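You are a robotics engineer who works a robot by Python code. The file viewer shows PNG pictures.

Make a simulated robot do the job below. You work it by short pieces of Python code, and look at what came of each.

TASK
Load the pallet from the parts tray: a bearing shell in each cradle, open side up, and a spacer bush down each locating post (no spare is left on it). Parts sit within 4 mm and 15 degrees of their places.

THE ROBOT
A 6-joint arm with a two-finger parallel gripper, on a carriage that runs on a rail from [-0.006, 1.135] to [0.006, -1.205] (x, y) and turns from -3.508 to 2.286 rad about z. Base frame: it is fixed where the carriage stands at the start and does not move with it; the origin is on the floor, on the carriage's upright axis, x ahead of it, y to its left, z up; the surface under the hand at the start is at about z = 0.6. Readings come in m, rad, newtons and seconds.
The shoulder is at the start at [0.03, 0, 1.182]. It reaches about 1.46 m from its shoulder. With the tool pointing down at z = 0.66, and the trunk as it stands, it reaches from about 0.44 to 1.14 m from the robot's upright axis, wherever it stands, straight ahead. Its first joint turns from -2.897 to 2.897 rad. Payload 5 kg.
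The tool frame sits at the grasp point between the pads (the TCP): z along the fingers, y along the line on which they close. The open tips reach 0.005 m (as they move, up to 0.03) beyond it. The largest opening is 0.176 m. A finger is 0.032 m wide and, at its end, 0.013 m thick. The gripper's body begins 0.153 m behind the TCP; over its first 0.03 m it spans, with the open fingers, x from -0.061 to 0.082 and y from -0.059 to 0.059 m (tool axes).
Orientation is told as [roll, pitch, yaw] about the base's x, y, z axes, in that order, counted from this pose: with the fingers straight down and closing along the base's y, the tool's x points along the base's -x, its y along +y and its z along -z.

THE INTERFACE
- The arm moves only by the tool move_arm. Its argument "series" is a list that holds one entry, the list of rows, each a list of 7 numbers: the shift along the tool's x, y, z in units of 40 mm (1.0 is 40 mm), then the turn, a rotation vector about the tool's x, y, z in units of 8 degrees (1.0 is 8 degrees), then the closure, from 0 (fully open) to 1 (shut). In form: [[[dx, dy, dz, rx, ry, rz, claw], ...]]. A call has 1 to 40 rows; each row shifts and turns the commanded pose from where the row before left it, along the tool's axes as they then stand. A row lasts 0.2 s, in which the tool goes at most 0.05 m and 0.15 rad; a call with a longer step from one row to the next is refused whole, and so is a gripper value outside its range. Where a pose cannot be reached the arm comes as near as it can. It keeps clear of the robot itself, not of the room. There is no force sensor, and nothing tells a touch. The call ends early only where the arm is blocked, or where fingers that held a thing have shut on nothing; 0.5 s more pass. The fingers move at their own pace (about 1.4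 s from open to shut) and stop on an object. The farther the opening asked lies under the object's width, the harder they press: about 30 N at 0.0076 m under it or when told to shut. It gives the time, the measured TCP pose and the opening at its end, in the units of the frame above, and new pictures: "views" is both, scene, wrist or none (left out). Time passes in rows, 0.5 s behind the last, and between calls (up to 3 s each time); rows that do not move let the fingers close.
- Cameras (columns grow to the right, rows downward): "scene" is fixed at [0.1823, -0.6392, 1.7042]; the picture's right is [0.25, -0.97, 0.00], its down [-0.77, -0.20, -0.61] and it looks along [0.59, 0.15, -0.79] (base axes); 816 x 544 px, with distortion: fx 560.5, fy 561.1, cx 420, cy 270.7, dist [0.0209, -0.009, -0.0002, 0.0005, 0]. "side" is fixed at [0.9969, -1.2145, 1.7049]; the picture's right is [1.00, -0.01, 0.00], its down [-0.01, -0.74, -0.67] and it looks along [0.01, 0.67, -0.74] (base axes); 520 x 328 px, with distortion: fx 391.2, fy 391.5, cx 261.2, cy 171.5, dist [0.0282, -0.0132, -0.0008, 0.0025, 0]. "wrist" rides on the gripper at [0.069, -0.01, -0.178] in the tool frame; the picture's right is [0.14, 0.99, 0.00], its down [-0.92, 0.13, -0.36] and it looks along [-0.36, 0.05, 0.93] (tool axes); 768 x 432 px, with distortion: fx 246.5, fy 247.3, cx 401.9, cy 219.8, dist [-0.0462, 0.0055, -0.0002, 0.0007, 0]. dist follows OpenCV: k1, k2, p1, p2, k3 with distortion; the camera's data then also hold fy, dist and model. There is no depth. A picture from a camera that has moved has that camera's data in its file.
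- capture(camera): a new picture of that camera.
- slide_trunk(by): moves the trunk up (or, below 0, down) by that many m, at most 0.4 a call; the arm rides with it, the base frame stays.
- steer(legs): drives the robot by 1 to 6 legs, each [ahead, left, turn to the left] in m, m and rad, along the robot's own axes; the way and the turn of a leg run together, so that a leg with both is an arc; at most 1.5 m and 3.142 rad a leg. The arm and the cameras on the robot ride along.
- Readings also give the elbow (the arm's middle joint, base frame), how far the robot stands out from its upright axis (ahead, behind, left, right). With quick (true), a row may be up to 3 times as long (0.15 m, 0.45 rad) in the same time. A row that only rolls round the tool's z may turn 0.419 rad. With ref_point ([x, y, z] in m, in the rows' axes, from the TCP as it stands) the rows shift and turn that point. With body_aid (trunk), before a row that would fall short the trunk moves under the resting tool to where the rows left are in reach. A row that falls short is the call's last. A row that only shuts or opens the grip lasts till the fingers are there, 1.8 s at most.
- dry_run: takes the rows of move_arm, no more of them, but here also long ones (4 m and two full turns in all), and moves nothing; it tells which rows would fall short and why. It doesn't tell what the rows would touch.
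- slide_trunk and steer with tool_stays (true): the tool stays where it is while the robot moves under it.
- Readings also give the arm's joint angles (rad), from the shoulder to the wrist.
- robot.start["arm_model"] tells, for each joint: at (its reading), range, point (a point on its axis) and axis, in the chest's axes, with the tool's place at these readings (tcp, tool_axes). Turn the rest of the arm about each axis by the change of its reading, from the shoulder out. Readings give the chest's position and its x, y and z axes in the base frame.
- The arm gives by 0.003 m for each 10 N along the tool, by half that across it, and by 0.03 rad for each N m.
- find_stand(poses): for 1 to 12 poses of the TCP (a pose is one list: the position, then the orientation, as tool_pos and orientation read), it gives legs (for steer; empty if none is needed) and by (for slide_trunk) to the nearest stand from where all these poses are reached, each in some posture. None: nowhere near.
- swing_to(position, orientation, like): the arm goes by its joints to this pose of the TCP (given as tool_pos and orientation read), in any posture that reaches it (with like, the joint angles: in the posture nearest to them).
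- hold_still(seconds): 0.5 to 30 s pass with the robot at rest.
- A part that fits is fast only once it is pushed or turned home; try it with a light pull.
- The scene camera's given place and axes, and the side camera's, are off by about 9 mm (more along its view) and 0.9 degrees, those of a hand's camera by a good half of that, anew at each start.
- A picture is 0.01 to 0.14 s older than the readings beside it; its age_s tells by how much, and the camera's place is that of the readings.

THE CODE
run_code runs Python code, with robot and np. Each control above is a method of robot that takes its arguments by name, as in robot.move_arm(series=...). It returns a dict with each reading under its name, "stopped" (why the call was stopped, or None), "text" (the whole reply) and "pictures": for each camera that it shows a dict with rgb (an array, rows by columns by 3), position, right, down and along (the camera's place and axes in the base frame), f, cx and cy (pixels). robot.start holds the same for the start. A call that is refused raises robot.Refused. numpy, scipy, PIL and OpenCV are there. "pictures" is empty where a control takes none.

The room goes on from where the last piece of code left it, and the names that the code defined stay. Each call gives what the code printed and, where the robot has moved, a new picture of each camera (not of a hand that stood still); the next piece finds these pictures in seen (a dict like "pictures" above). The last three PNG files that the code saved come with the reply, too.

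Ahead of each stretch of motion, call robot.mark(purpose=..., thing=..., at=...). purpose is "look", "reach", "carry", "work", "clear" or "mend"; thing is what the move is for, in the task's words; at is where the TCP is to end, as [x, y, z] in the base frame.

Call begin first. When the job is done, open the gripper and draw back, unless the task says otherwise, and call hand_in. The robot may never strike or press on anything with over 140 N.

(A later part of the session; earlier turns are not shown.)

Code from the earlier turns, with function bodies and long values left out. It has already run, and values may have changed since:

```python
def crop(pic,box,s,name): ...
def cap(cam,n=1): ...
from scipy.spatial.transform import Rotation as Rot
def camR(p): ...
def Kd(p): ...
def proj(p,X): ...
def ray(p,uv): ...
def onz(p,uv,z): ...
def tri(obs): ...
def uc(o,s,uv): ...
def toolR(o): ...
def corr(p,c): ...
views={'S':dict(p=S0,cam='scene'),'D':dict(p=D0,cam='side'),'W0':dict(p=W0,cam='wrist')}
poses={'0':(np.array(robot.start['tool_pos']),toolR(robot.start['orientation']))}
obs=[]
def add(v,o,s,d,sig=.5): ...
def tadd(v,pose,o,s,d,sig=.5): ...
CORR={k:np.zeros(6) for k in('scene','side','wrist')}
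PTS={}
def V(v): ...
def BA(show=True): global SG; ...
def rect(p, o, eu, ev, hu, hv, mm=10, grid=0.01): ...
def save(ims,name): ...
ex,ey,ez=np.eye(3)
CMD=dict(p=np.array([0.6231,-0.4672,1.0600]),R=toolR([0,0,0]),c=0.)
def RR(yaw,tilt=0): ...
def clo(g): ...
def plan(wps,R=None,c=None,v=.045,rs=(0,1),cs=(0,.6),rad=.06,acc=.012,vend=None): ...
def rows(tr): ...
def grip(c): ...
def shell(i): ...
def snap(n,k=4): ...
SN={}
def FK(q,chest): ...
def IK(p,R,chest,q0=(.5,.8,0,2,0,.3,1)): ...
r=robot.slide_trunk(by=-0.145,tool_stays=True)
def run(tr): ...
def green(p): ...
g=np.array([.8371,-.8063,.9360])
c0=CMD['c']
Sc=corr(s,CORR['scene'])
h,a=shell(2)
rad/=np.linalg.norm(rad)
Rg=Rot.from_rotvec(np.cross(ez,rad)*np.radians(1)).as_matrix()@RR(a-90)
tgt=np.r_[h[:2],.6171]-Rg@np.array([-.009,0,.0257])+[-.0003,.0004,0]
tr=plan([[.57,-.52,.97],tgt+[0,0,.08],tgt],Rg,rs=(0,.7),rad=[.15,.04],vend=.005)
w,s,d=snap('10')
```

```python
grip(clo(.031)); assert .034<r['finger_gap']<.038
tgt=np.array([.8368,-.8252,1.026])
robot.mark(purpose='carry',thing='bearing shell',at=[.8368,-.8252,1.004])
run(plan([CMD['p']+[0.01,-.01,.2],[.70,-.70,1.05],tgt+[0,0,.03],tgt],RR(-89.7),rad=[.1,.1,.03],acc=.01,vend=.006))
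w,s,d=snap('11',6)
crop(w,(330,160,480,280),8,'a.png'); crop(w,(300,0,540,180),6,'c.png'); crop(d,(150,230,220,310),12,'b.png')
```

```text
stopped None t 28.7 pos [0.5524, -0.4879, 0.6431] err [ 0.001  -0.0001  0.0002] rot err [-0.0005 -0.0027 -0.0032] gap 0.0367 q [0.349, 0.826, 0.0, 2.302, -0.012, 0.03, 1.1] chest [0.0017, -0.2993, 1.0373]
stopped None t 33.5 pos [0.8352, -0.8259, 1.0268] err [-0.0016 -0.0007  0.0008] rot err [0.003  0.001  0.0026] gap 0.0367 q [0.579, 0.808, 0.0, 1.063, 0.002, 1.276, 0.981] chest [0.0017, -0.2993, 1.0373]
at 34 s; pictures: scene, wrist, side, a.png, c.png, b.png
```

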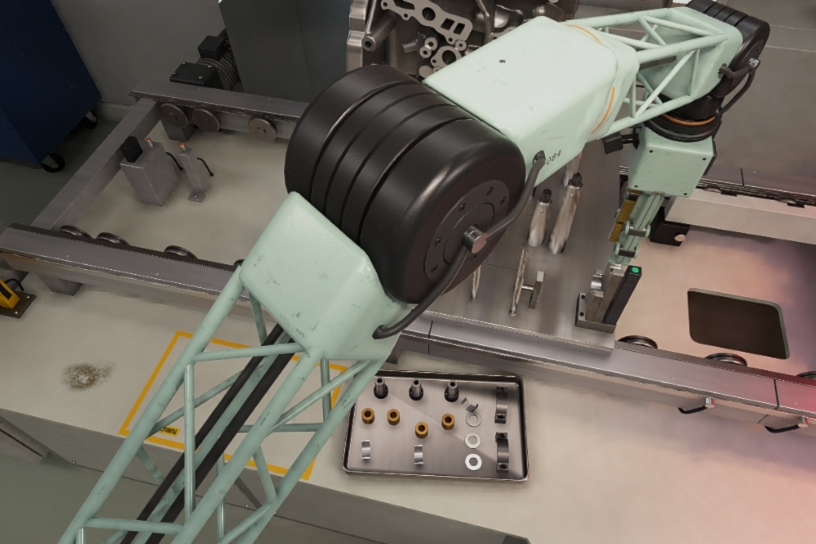

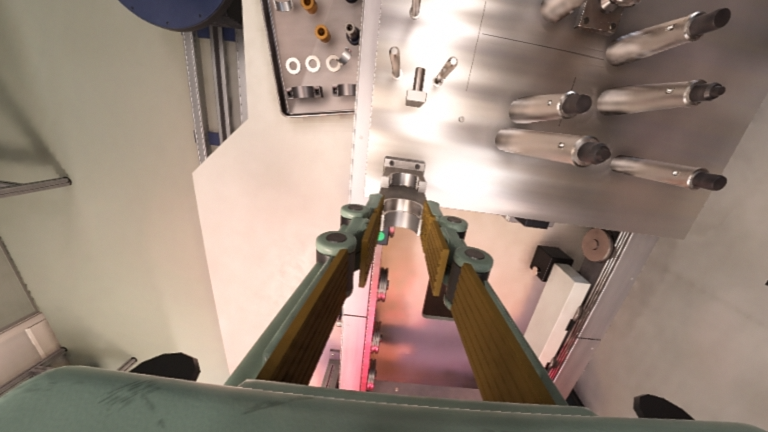

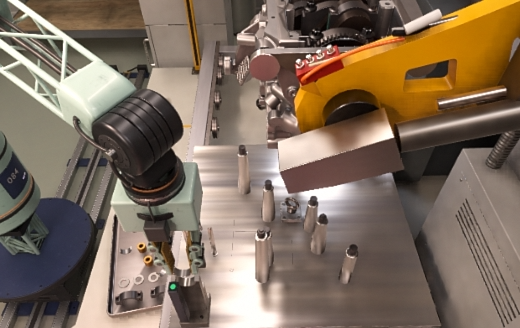

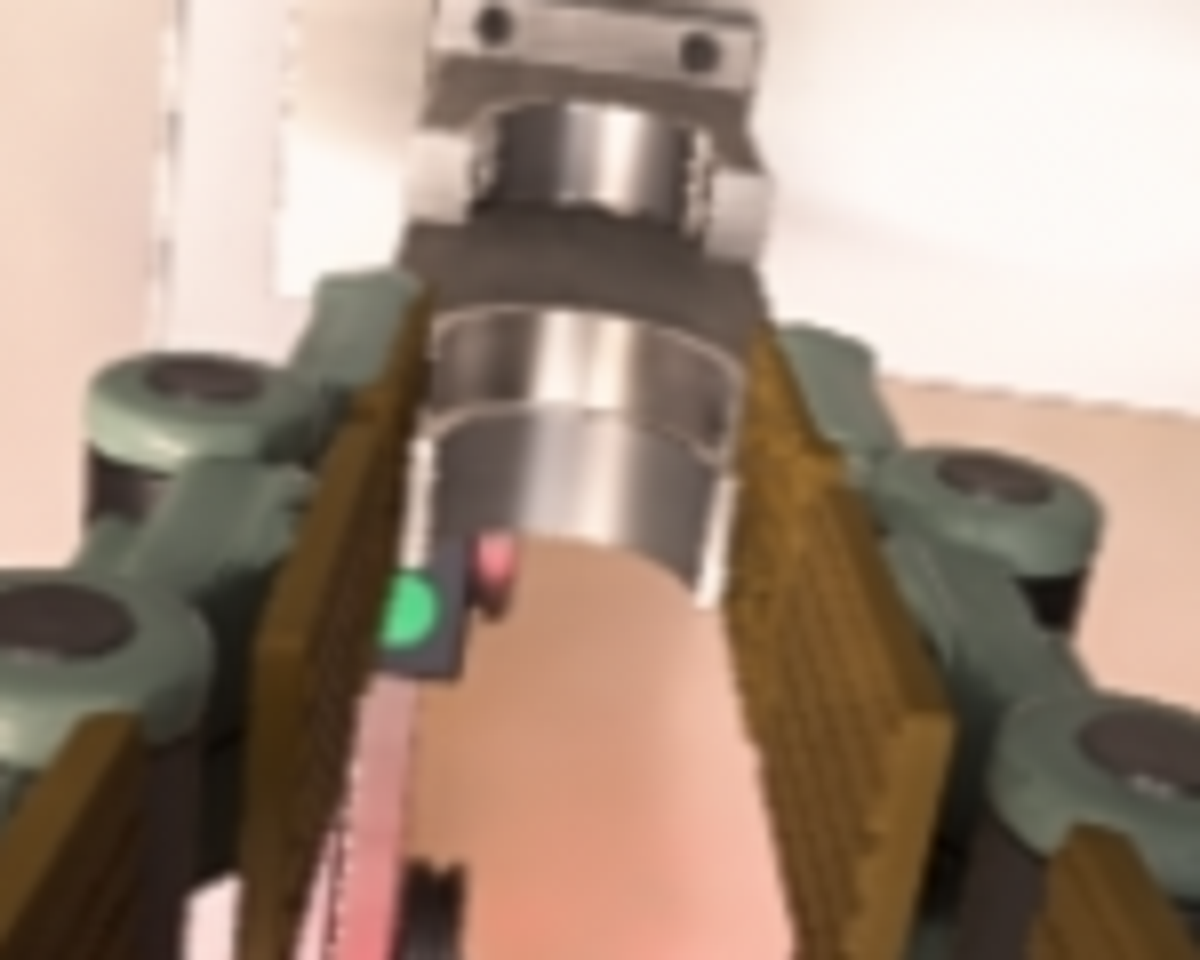

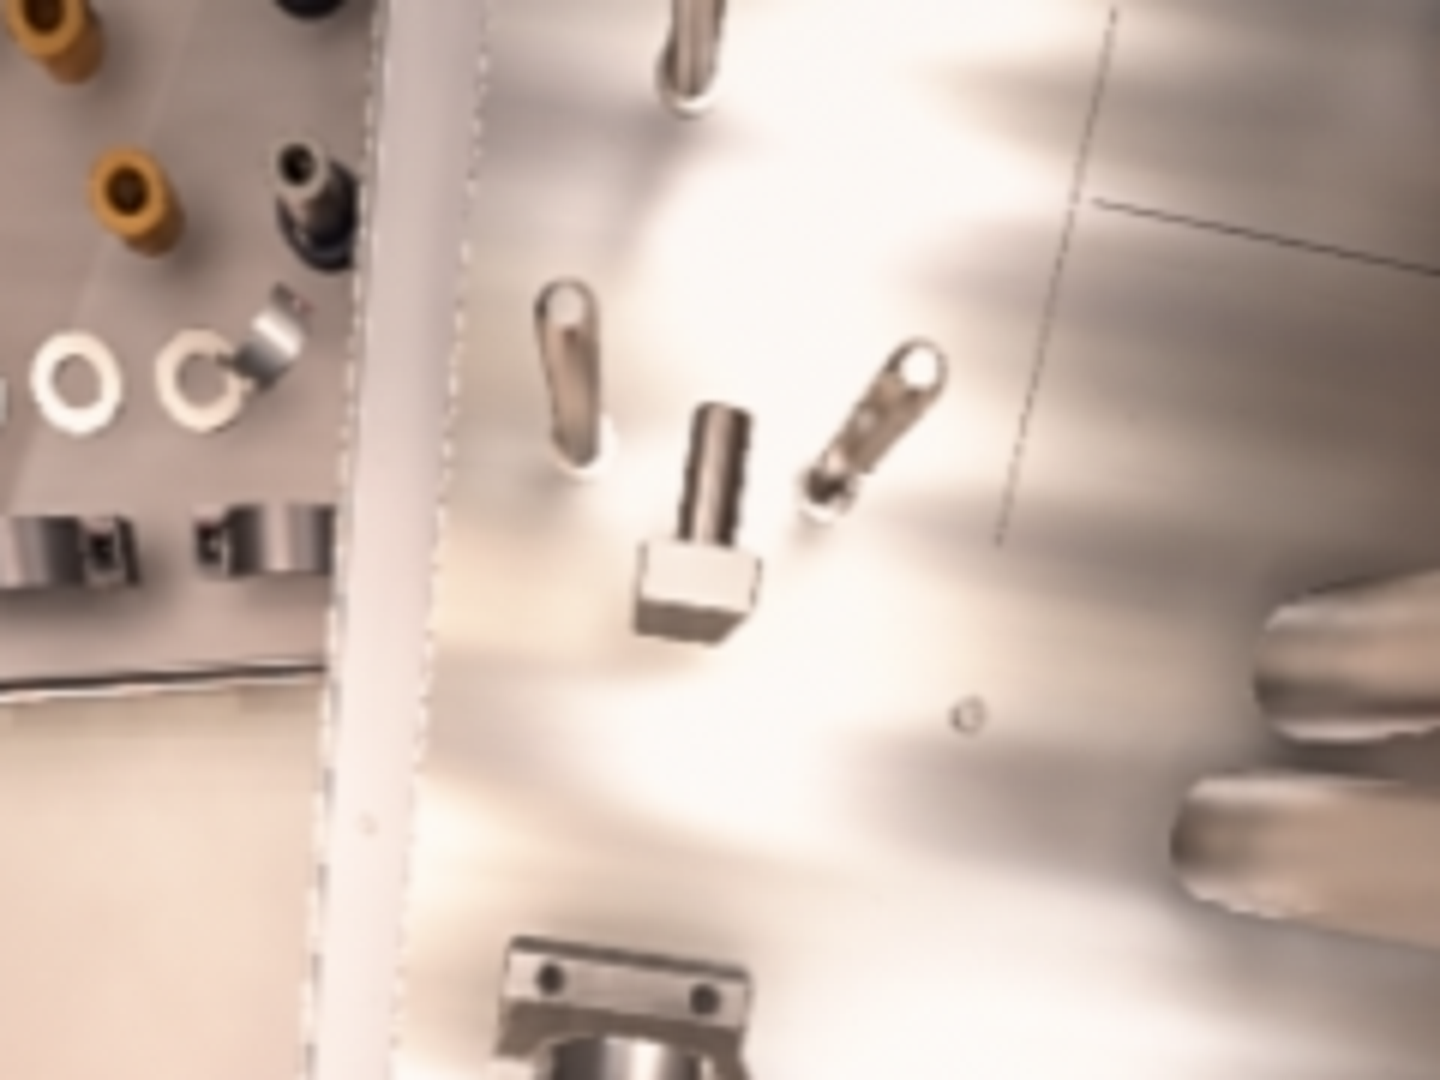

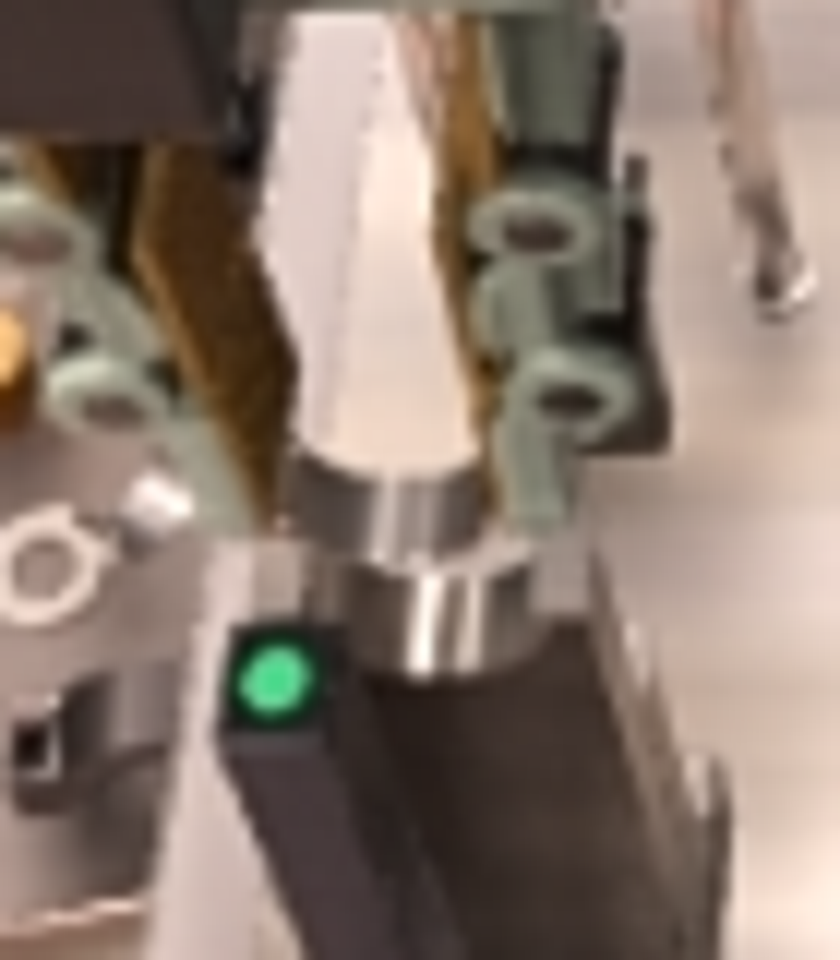

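```python
add('W11',(300,0),6,dict(P2=(566,304),P3=(920,366),blk=(699,575),B4=(127,189),S3=(297,165),W1=(199,381),W2=(76,383),K1=(550,977),K2=(704,999)),.3)
add('W11',(330,160),8,dict(G=(406,609),C1n=(441,178),C1f=(738,214)),.4)
BA()
for k in ['C1n','C1f','C2n','C2f','K1','K2','G','P1','P2','P3','blk']: print(k,PTS[k],SG[2][k])
c2=(PTS['C2f']+PTS['C2n'])/2
# nominal camera-in-tool from all pictures
Ts=[(poses[n][1].T@(views['W'+n]['p']['position']-poses[n][0]),poses[n][1].T@camR(views['W'+n]['p'])) for n in poses]
ct=np.mean([t[0] for t in Ts],0); cR=Rot.from_matrix([t[1] for t in Ts]).mean().as_matrix(); print(ct,np.std([t[0] for t in Ts],0))
def tool_of(v):
    p=corr(V(v),np.r_[-Rot.from_rotvec(CORR['wrist'][3:]).inv().apply(CORR['wrist'][:3]),-CORR['wrist'][3:]]); R=camR(p)@cR.T; return p['position']-R@ct,R
for n in ['4','6','7','9','11']: print(n,tool_of('W'+n)[0]-SN[n]['cmd']['p'])
sh=[onz(V('W11'),uc((330,160),8,q),CMD['p'][2]-.0257) for q in[(418,503),(716,542)]]; print('shell rims',sh,np.mean(sh,0),c2)
save([rect(V('W11'),c2-[0,0,.023],ex,ey,.035,.03,10),rect(V('W9'),c2+[0,0,.001],ex,ey,.035,.03,10)],'a.png')
```

```text
cost 110.3041022153906 n 370
scene [ 0.0102 -0.0124 -0.0002 -0.0068  0.0082  0.0102] [0.001  0.0015 0.0015 0.0011 0.0011 0.0007]
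side [-0.0004 -0.0018  0.0092 -0.008  -0.0118  0.0027] [0.0013 0.0019 0.0022 0.0014 0.0012 0.0015]
wrist [ 0.     -0.0066 -0.0035 -0.0038 -0.0027  0.0071] [0.0003 0.0007 0.0017 0.001  0.0011 0.001 ]
big residuals [('S', 'tbo1', [0.1, -1.3]), ('D', 'St', [-0.9, 1.1]), ('D', 'k14-1', [0.4, 0.8]), ('D', 'k24-1', [0.6, 0.4]), ('W0', 'St', [0.9, 1.2]), ('W0', 'PC', [-2.2, 1.8]), ('W0', 'blk', [-0.3, -1.3]), ('W0', 'tbo1', [-0.0, -1.2]), ('W11', 'G', [-1.3, -0.4])]
C1n [ 0.813  -0.82    0.9021] [0.0004 0.0006 0.0021]
C1f [ 0.8603 -0.8193  0.9022] [0.0005 0.0006 0.0021]
C2n [ 0.8131 -0.8342  0.9693] [0.0004 0.0005 0.0019]
C2f [ 0.8609 -0.8343  0.9694] [0.0005 0.0005 0.0019]
K1 [ 0.817  -0.8069  0.8248] [0.0004 0.0004 0.002 ]
K2 [ 0.8566 -0.8067  0.8251] [0.0004 0.0005 0.002 ]
G [ 0.8173 -0.8585  0.9774] [0.0004 0.0005 0.0019]
P1 [ 0.8214 -0.603   0.9224] [0.0014 0.0011 0.0025]
P2 [ 0.8072 -0.6815  0.9173] [0.0003 0.0005 0.0027]
P3 [ 0.869  -0.6815  0.9153] [0.0005 0.0005 0.0025]
blk [ 0.8373 -0.7165  0.8884] [0.0003 0.0004 0.0019]
[ 0.0693 -0.009  -0.1785] [0.0009 0.001  0.0003]
4 [ 0.0006 -0.0006 -0.0001]
6 [ 0.0001 -0.0001 -0.0002]
7 [ 0.0002 -0.      0.0027]
9 [ 0.0002 -0.0002  0.0003]
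11 [-0.0003 -0.0011  0.0007]
shell rims [array([ 0.8193, -0.8347,  1.0003]), array([ 0.8533, -0.8346,  1.0003])] [ 0.8363 -0.8347  1.0003] [ 0.837  -0.8343  0.9693]
at 34 s; pictures: a.png
```

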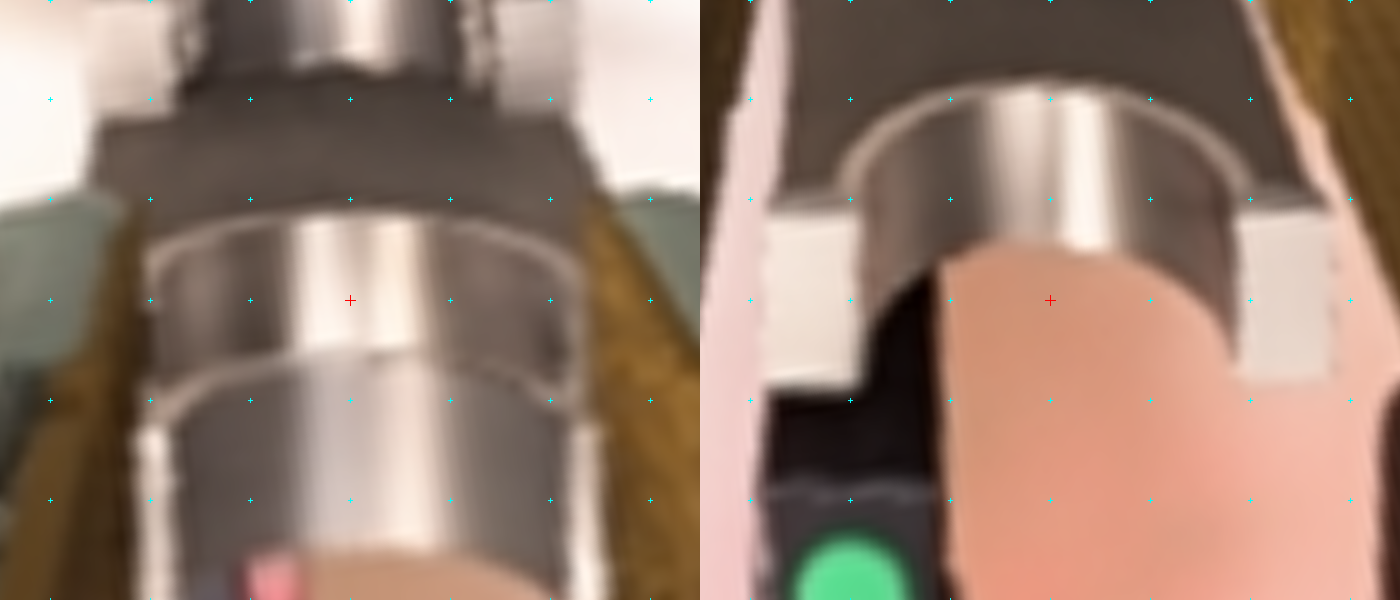

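```python
tgt=np.array([.8372,-.8252,1.0028])
robot.mark(purpose='carry',thing='bearing shell',at=tgt.tolist())
run(plan([tgt],acc=.006,vend=.003))
w,s,d=snap('12',3); crop(w,(330,160,480,280),6,'b.png')
assert abs(r['tool_pos'][2]-tgt[2])<.003
robot.mark(purpose='clear',thing='bearing shell',at=tgt.tolist())
grip(clo(.047))
w,s,d=snap('13',6)
crop(w,(330,160,480,280),8,'a.png')
save([rect(V('W13'),c2-[0,0,.005],ex,ey,.035,.03,10),rect(corr(d,CORR['side']),c2-[0,0,.005],ex,ey,.035,.03,10)],'c.png')
```

```text
stopped None t 35.1 pos [0.8381, -0.8257, 1.0029] err [ 0.0009 -0.0005  0.0001] rot err [0.003  0.003  0.0026] gap 0.0367 q [0.579, 0.819, 0.0, 1.091, 0.002, 1.236, 0.981] chest [0.0017, -0.2993, 1.0373]
stopped None t 35.9 pos [0.8382, -0.8257, 1.003] err [ 0.001  -0.0005  0.0002] rot err [0.003  0.003  0.0026] gap 0.046 q [0.579, 0.819, 0.0, 1.091, 0.002, 1.236, 0.983] chest [0.0017, -0.2993, 1.0373]
at 36 s; pictures: scene, wrist, side, b.png, a.png, c.png
```

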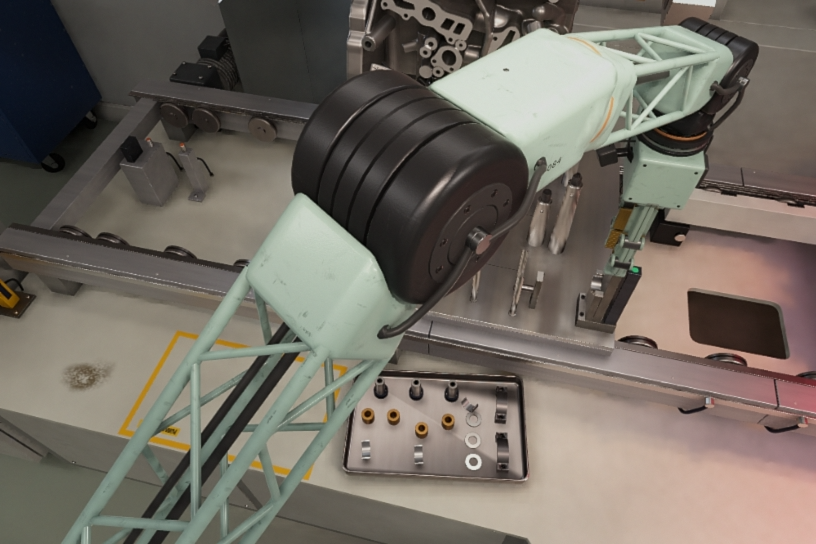

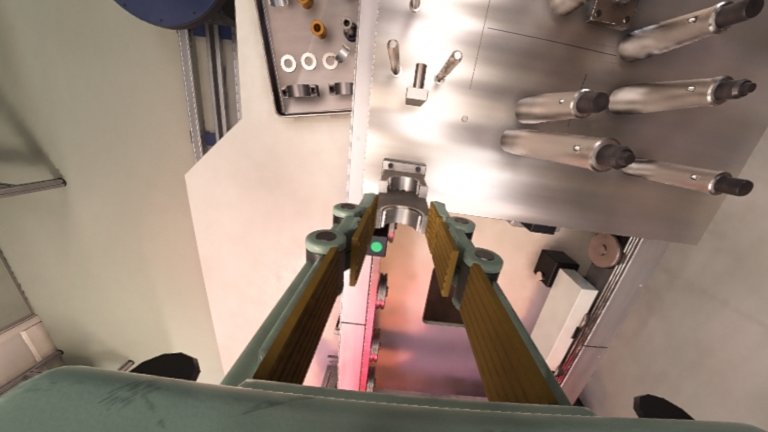

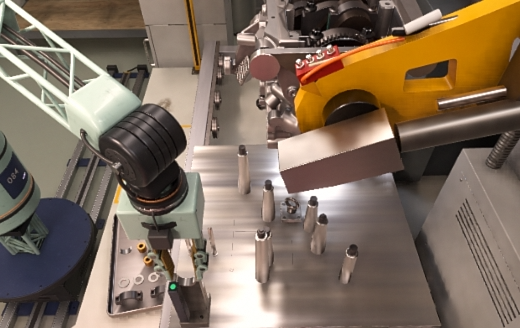

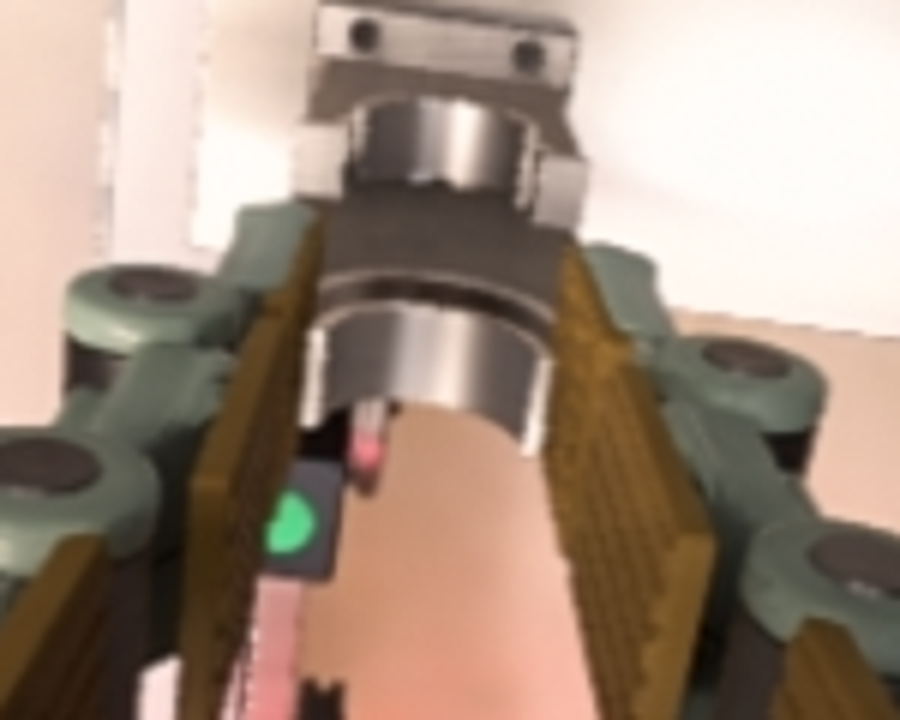

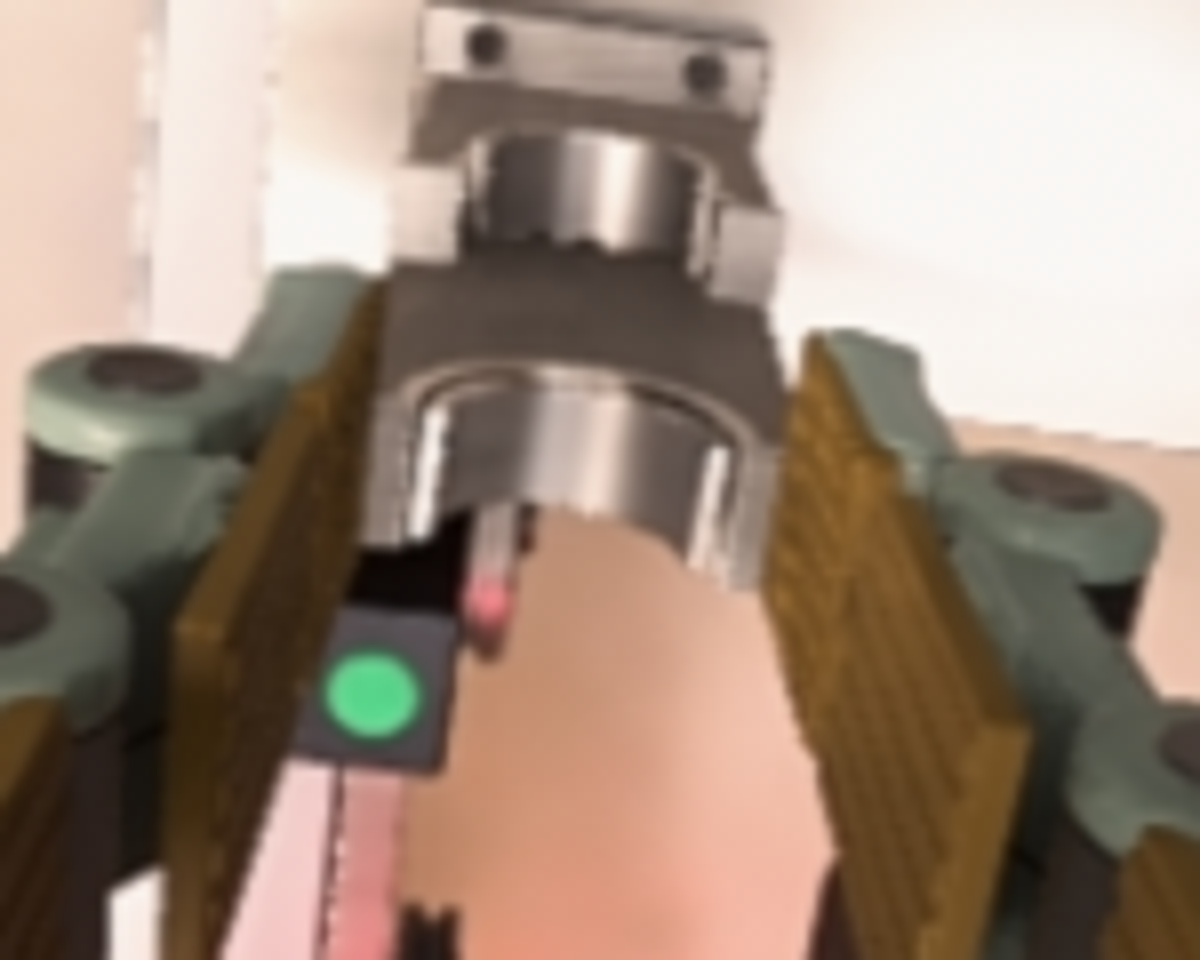

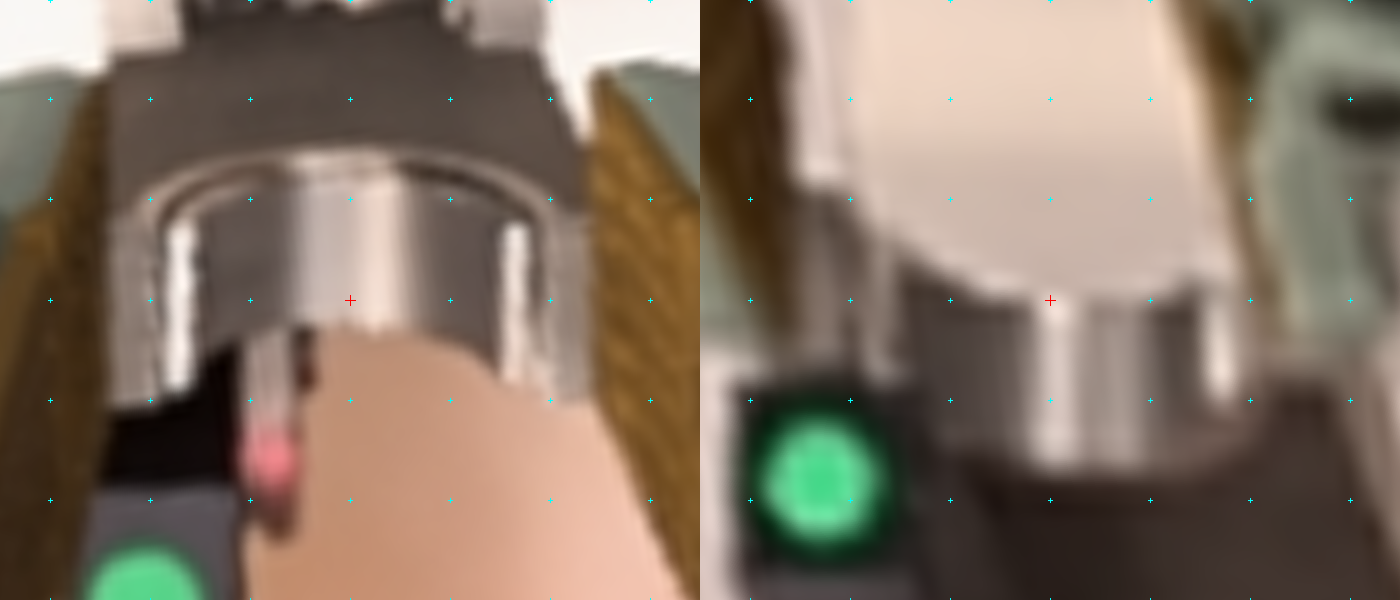

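```python
add('W6',(300,0),6,dict(O=(983,853),L1=(1129,286),L2=(1017,668)),.3); add('W7',(300,0),6,dict(O=(1039,803),L1=(1213,148),L2=(1081,588)),.3)
add('W9',(300,0),6,dict(O=(978,884),L1=(1117,354),L2=(1010,712)),.3); add('W11',(300,0),6,dict(O=(968,715),L1=(1093,201),L2=(999,547)),.3)
add('D',(160,185),8,dict(O=(572,682)),.3)
BA(False)
for k in ['O','L1','L2','P1','P2','P3']: print(k,PTS[k],SG[2][k])
zp=PTS['O'][2]
save([rect(V('W9'),[.838,-.66,zp],ex,ey,.05,.075,7),rect(V('W7'),[.838,-.66,zp],ex,ey,.05,.075,7)],'a.png')
ims=[]
for v,k in[('S','P1'),('D','P1'),('W1','P1'),('W9','P1'),('S','P2'),('W0','P2'),('D','P3'),('W1','P3')]:
    o=np.r_[PTS[k][:2],.86]; dv=o-V(v)['position']; u=np.cross(dv,ez); u/=np.linalg.norm(u); ims.append(rect(V(v),o,u,ez,.015,.08,6))
save(ims,'b.png')
save([rect(V('W9'),[.838,-.69,.8884],ex,ey,.05,.04,7),rect(V('W9'),[.838,-.69,.85],ex,ey,.05,.04,7)],'c.png')
print(tri([(V('W9'),uc((300,0),6,(718,595))),(V('W7'),uc((300,0),6,(732,416))),(V('W1'),uc((0,180),3.5,(972,323)))]))
```

```text
O [ 0.9148 -0.7292  0.7959] [0.0005 0.0005 0.0024]
L1 [ 0.9199 -0.614   0.797 ] [0.0012 0.0014 0.0047]
L2 [ 0.9135 -0.6893  0.7967] [0.0014 0.0007 0.0055]
P1 [ 0.8214 -0.603   0.9223] [0.0014 0.0011 0.0025]
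P2 [ 0.8073 -0.6815  0.9175] [0.0003 0.0005 0.0026]
P3 [ 0.869  -0.6816  0.9154] [0.0005 0.0005 0.0025]
(array([ 0.8386, -0.6786,  0.8435]), [array([-0.1, -0.1]), array([-0.4,  0.5]), array([0.2, 0.2])])
at 36 s; pictures: a.png, b.png, c.png
```

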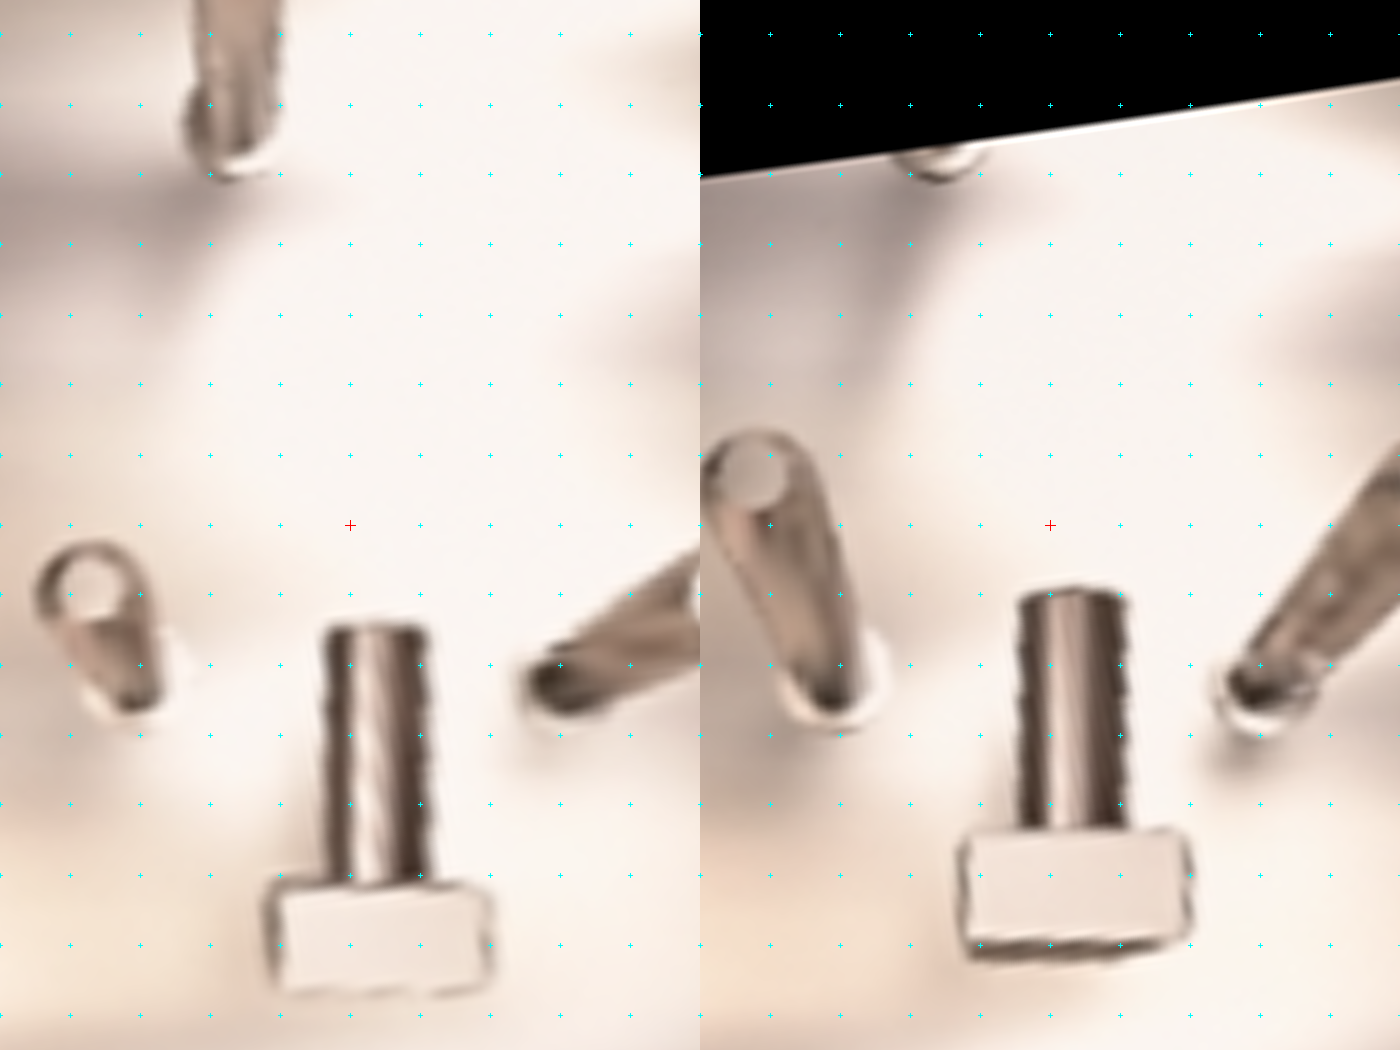

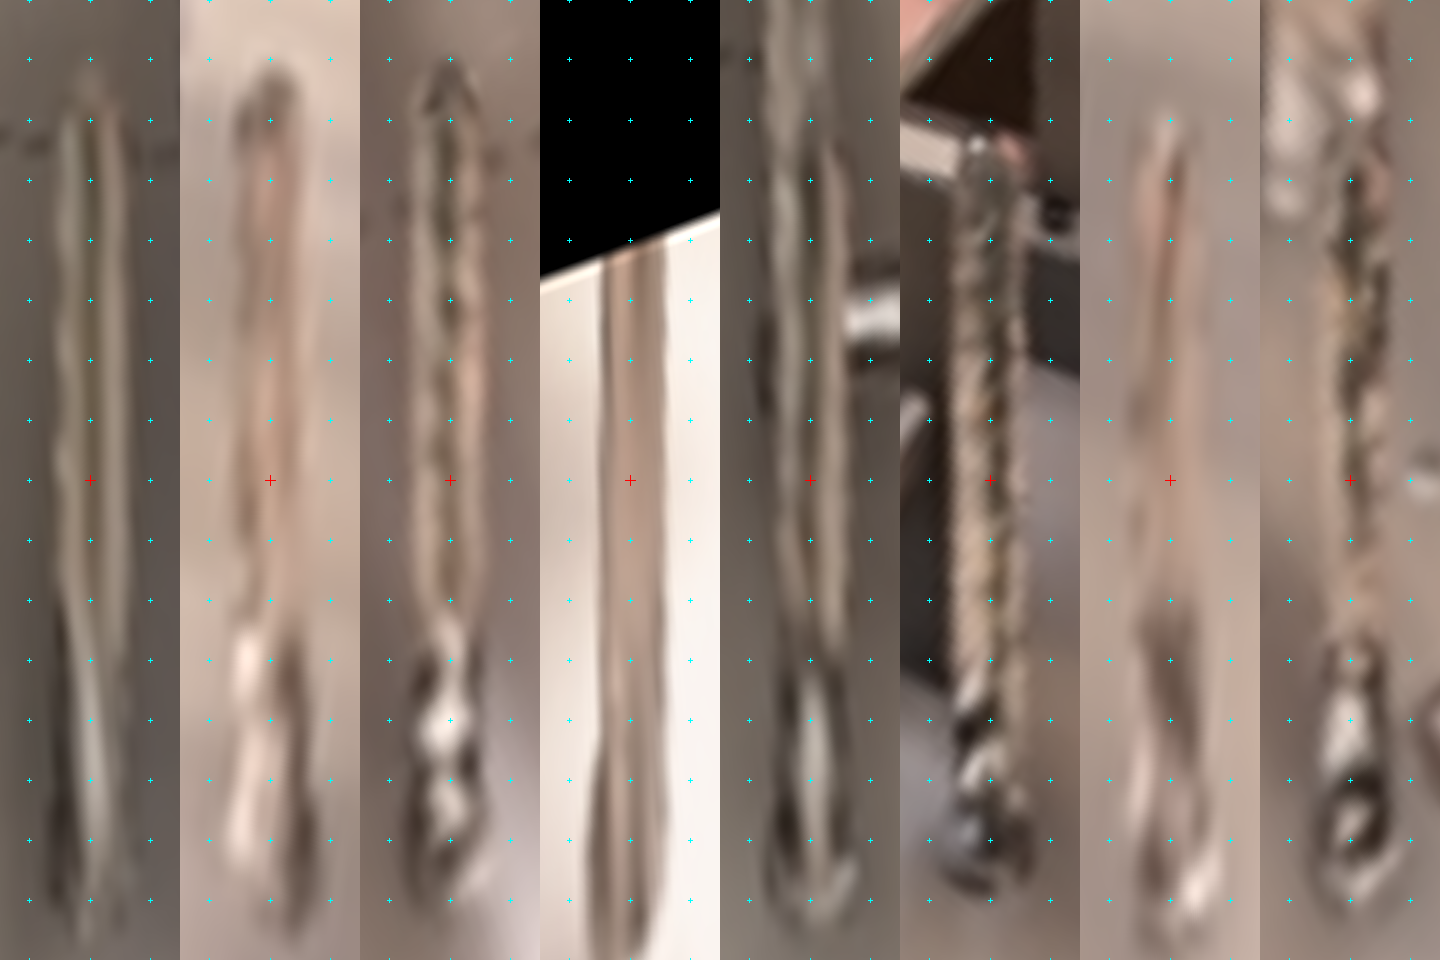

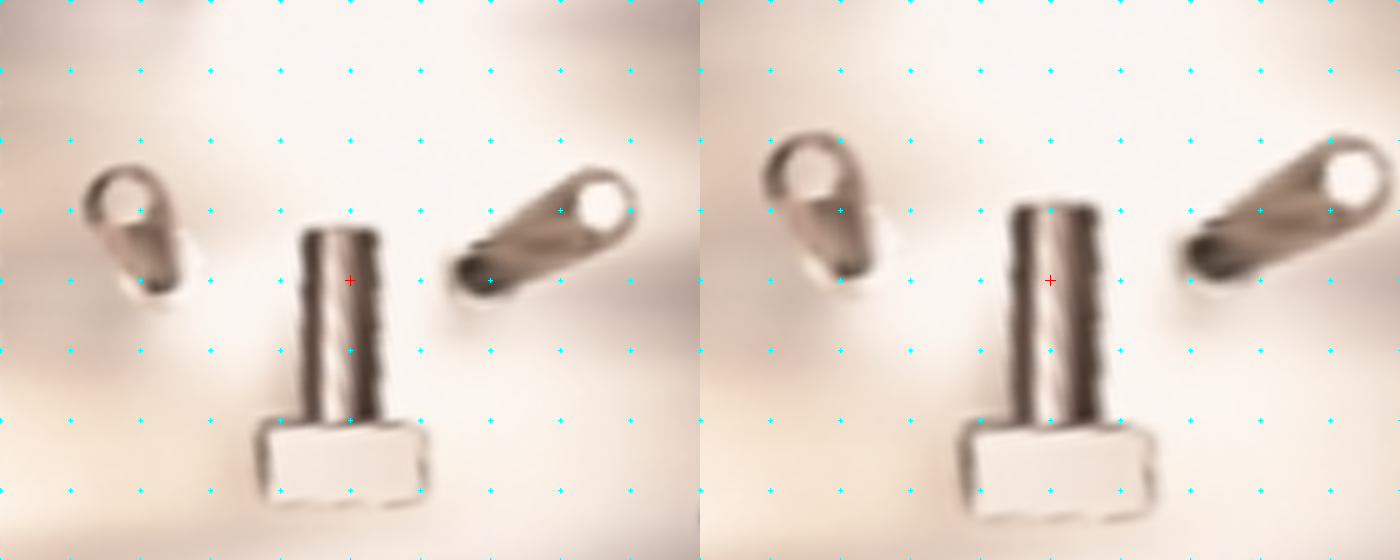

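```python
print([ (k,PTS[k]) for k in('B2','B3','B4')])
tgt=np.r_[PTS['B2'][:2],.641]+[-.0003,.0003,0]
robot.mark(purpose='reach',thing='spacer bush',at=tgt.tolist())
run(plan([CMD['p']+[0,.005,.035],[.64,-.52,.99],tgt+[0,0,.09],tgt],RR(-86),clo(.042),rad=[.02,.14,.04],cs=(.15,.5),vend=.005))
w,s,d=snap('14')
crop(w,(330,160,480,280),8,'a.png')
print(proj(V('W14'),CMD['p']+[0,0,-.0165]))
```

```text
[('B2', array([ 0.6224, -0.4869,  0.6244])), ('B3', array([ 0.6089, -0.5493,  0.6243])), ('B4', array([ 0.6389, -0.5975,  0.6244]))]
stopped None t 41.1 pos [0.622, -0.4871, 0.642] err [-0.0001 -0.0005  0.001 ] rot err [ 0.0029  0.0022 -0.006 ] gap 0.0435 q [0.307, 0.848, 0.0, 2.168, 0.016, 0.129, 1.182] chest [0.0017, -0.2993, 1.0373]
[[400.8592 218.3214]]
at 41 s; pictures: scene, wrist, side, a.png
```

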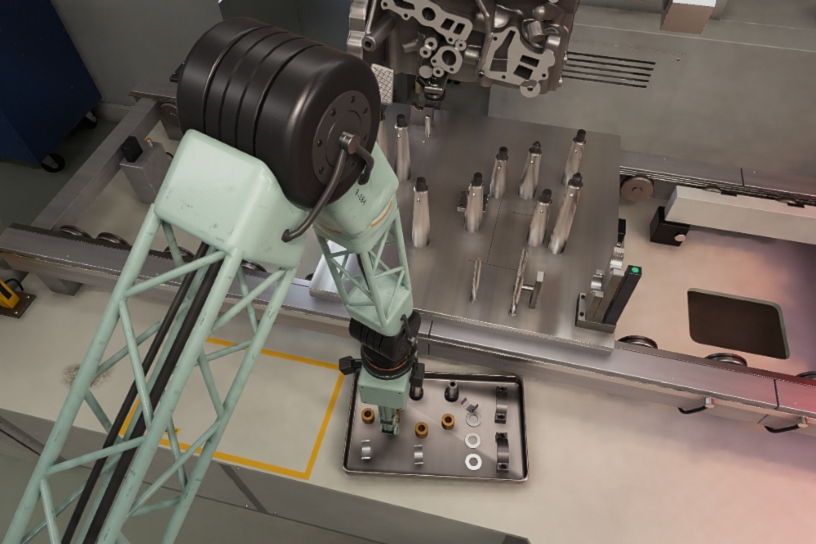

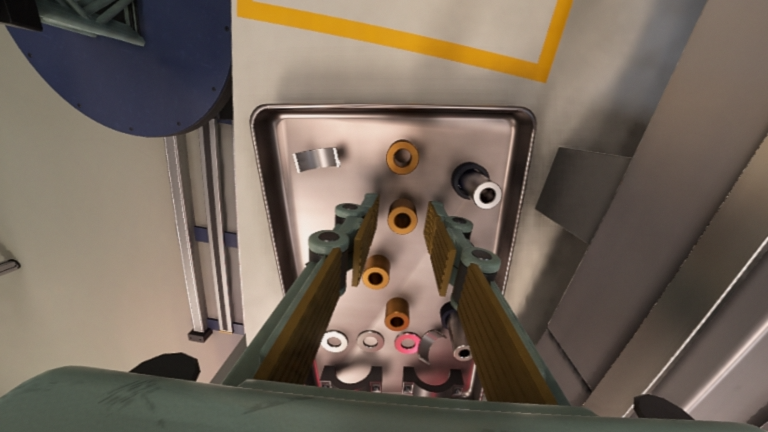

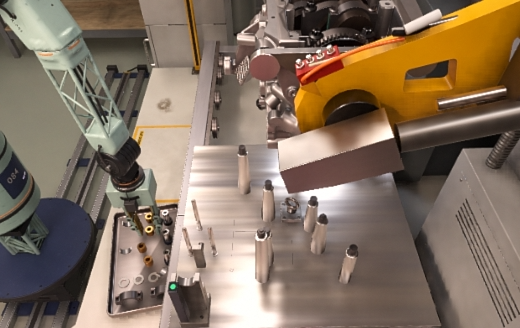

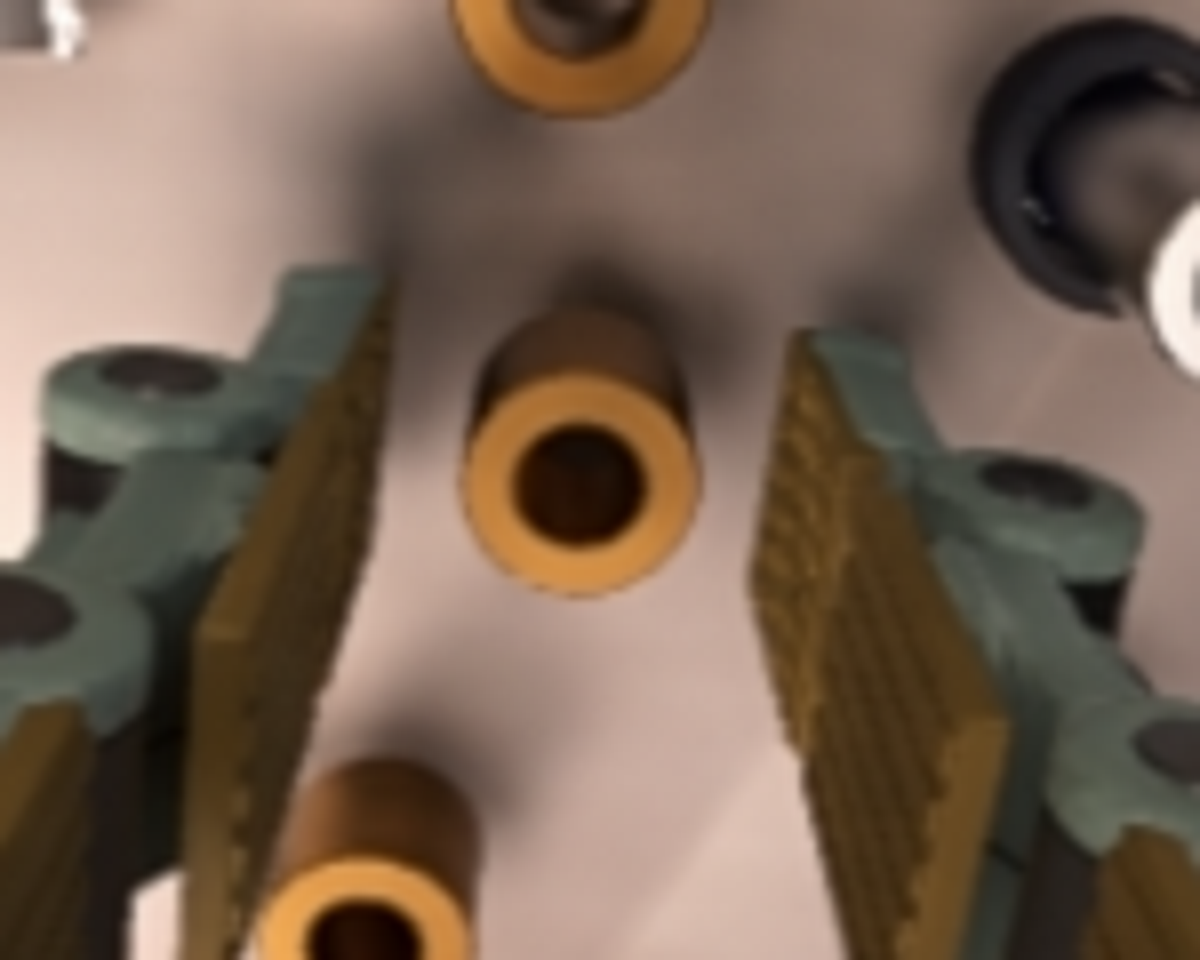

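```python
grip(clo(.020)); assert .023<r['finger_gap']<.028
tgt=np.array([.8218,-.6028,1.018])
robot.mark(purpose='carry',thing='spacer bush',at=[.8218,-.6028,.84])
run(plan([CMD['p']+[0,0,.2],[.70,-.54,1.03],tgt+[0,0,.02],tgt],rad=[.1,.1,.03],acc=.01,vend=.007))
w,s,d=snap('15',6)
crop(w,(330,160,480,280),8,'a.png'); crop(w,(260,130,540,400),4,'b.png'); crop(d,(160,160,230,260),10,'c.png')
```

```text
stopped None t 42.4 pos [0.622, -0.4871, 0.6419] err [-0.0001 -0.0005  0.0009] rot err [ 0.0019  0.0021 -0.    ] gap 0.0257 q [0.307, 0.848, 0.0, 2.168, 0.016, 0.129, 1.178] chest [0.0017, -0.2993, 1.0373]
stopped None t 46.3 pos [0.8225, -0.6038, 1.0169] err [ 0.0007 -0.001  -0.0011] rot err [-0.0001  0.002  -0.    ] gap 0.0257 q [0.368, 0.623, 0.0, 1.457, 0.002, 1.063, 1.133] chest [0.0018, -0.2993, 1.0373]
at 46 s; pictures: scene, wrist, side, a.png, b.png, c.png
```

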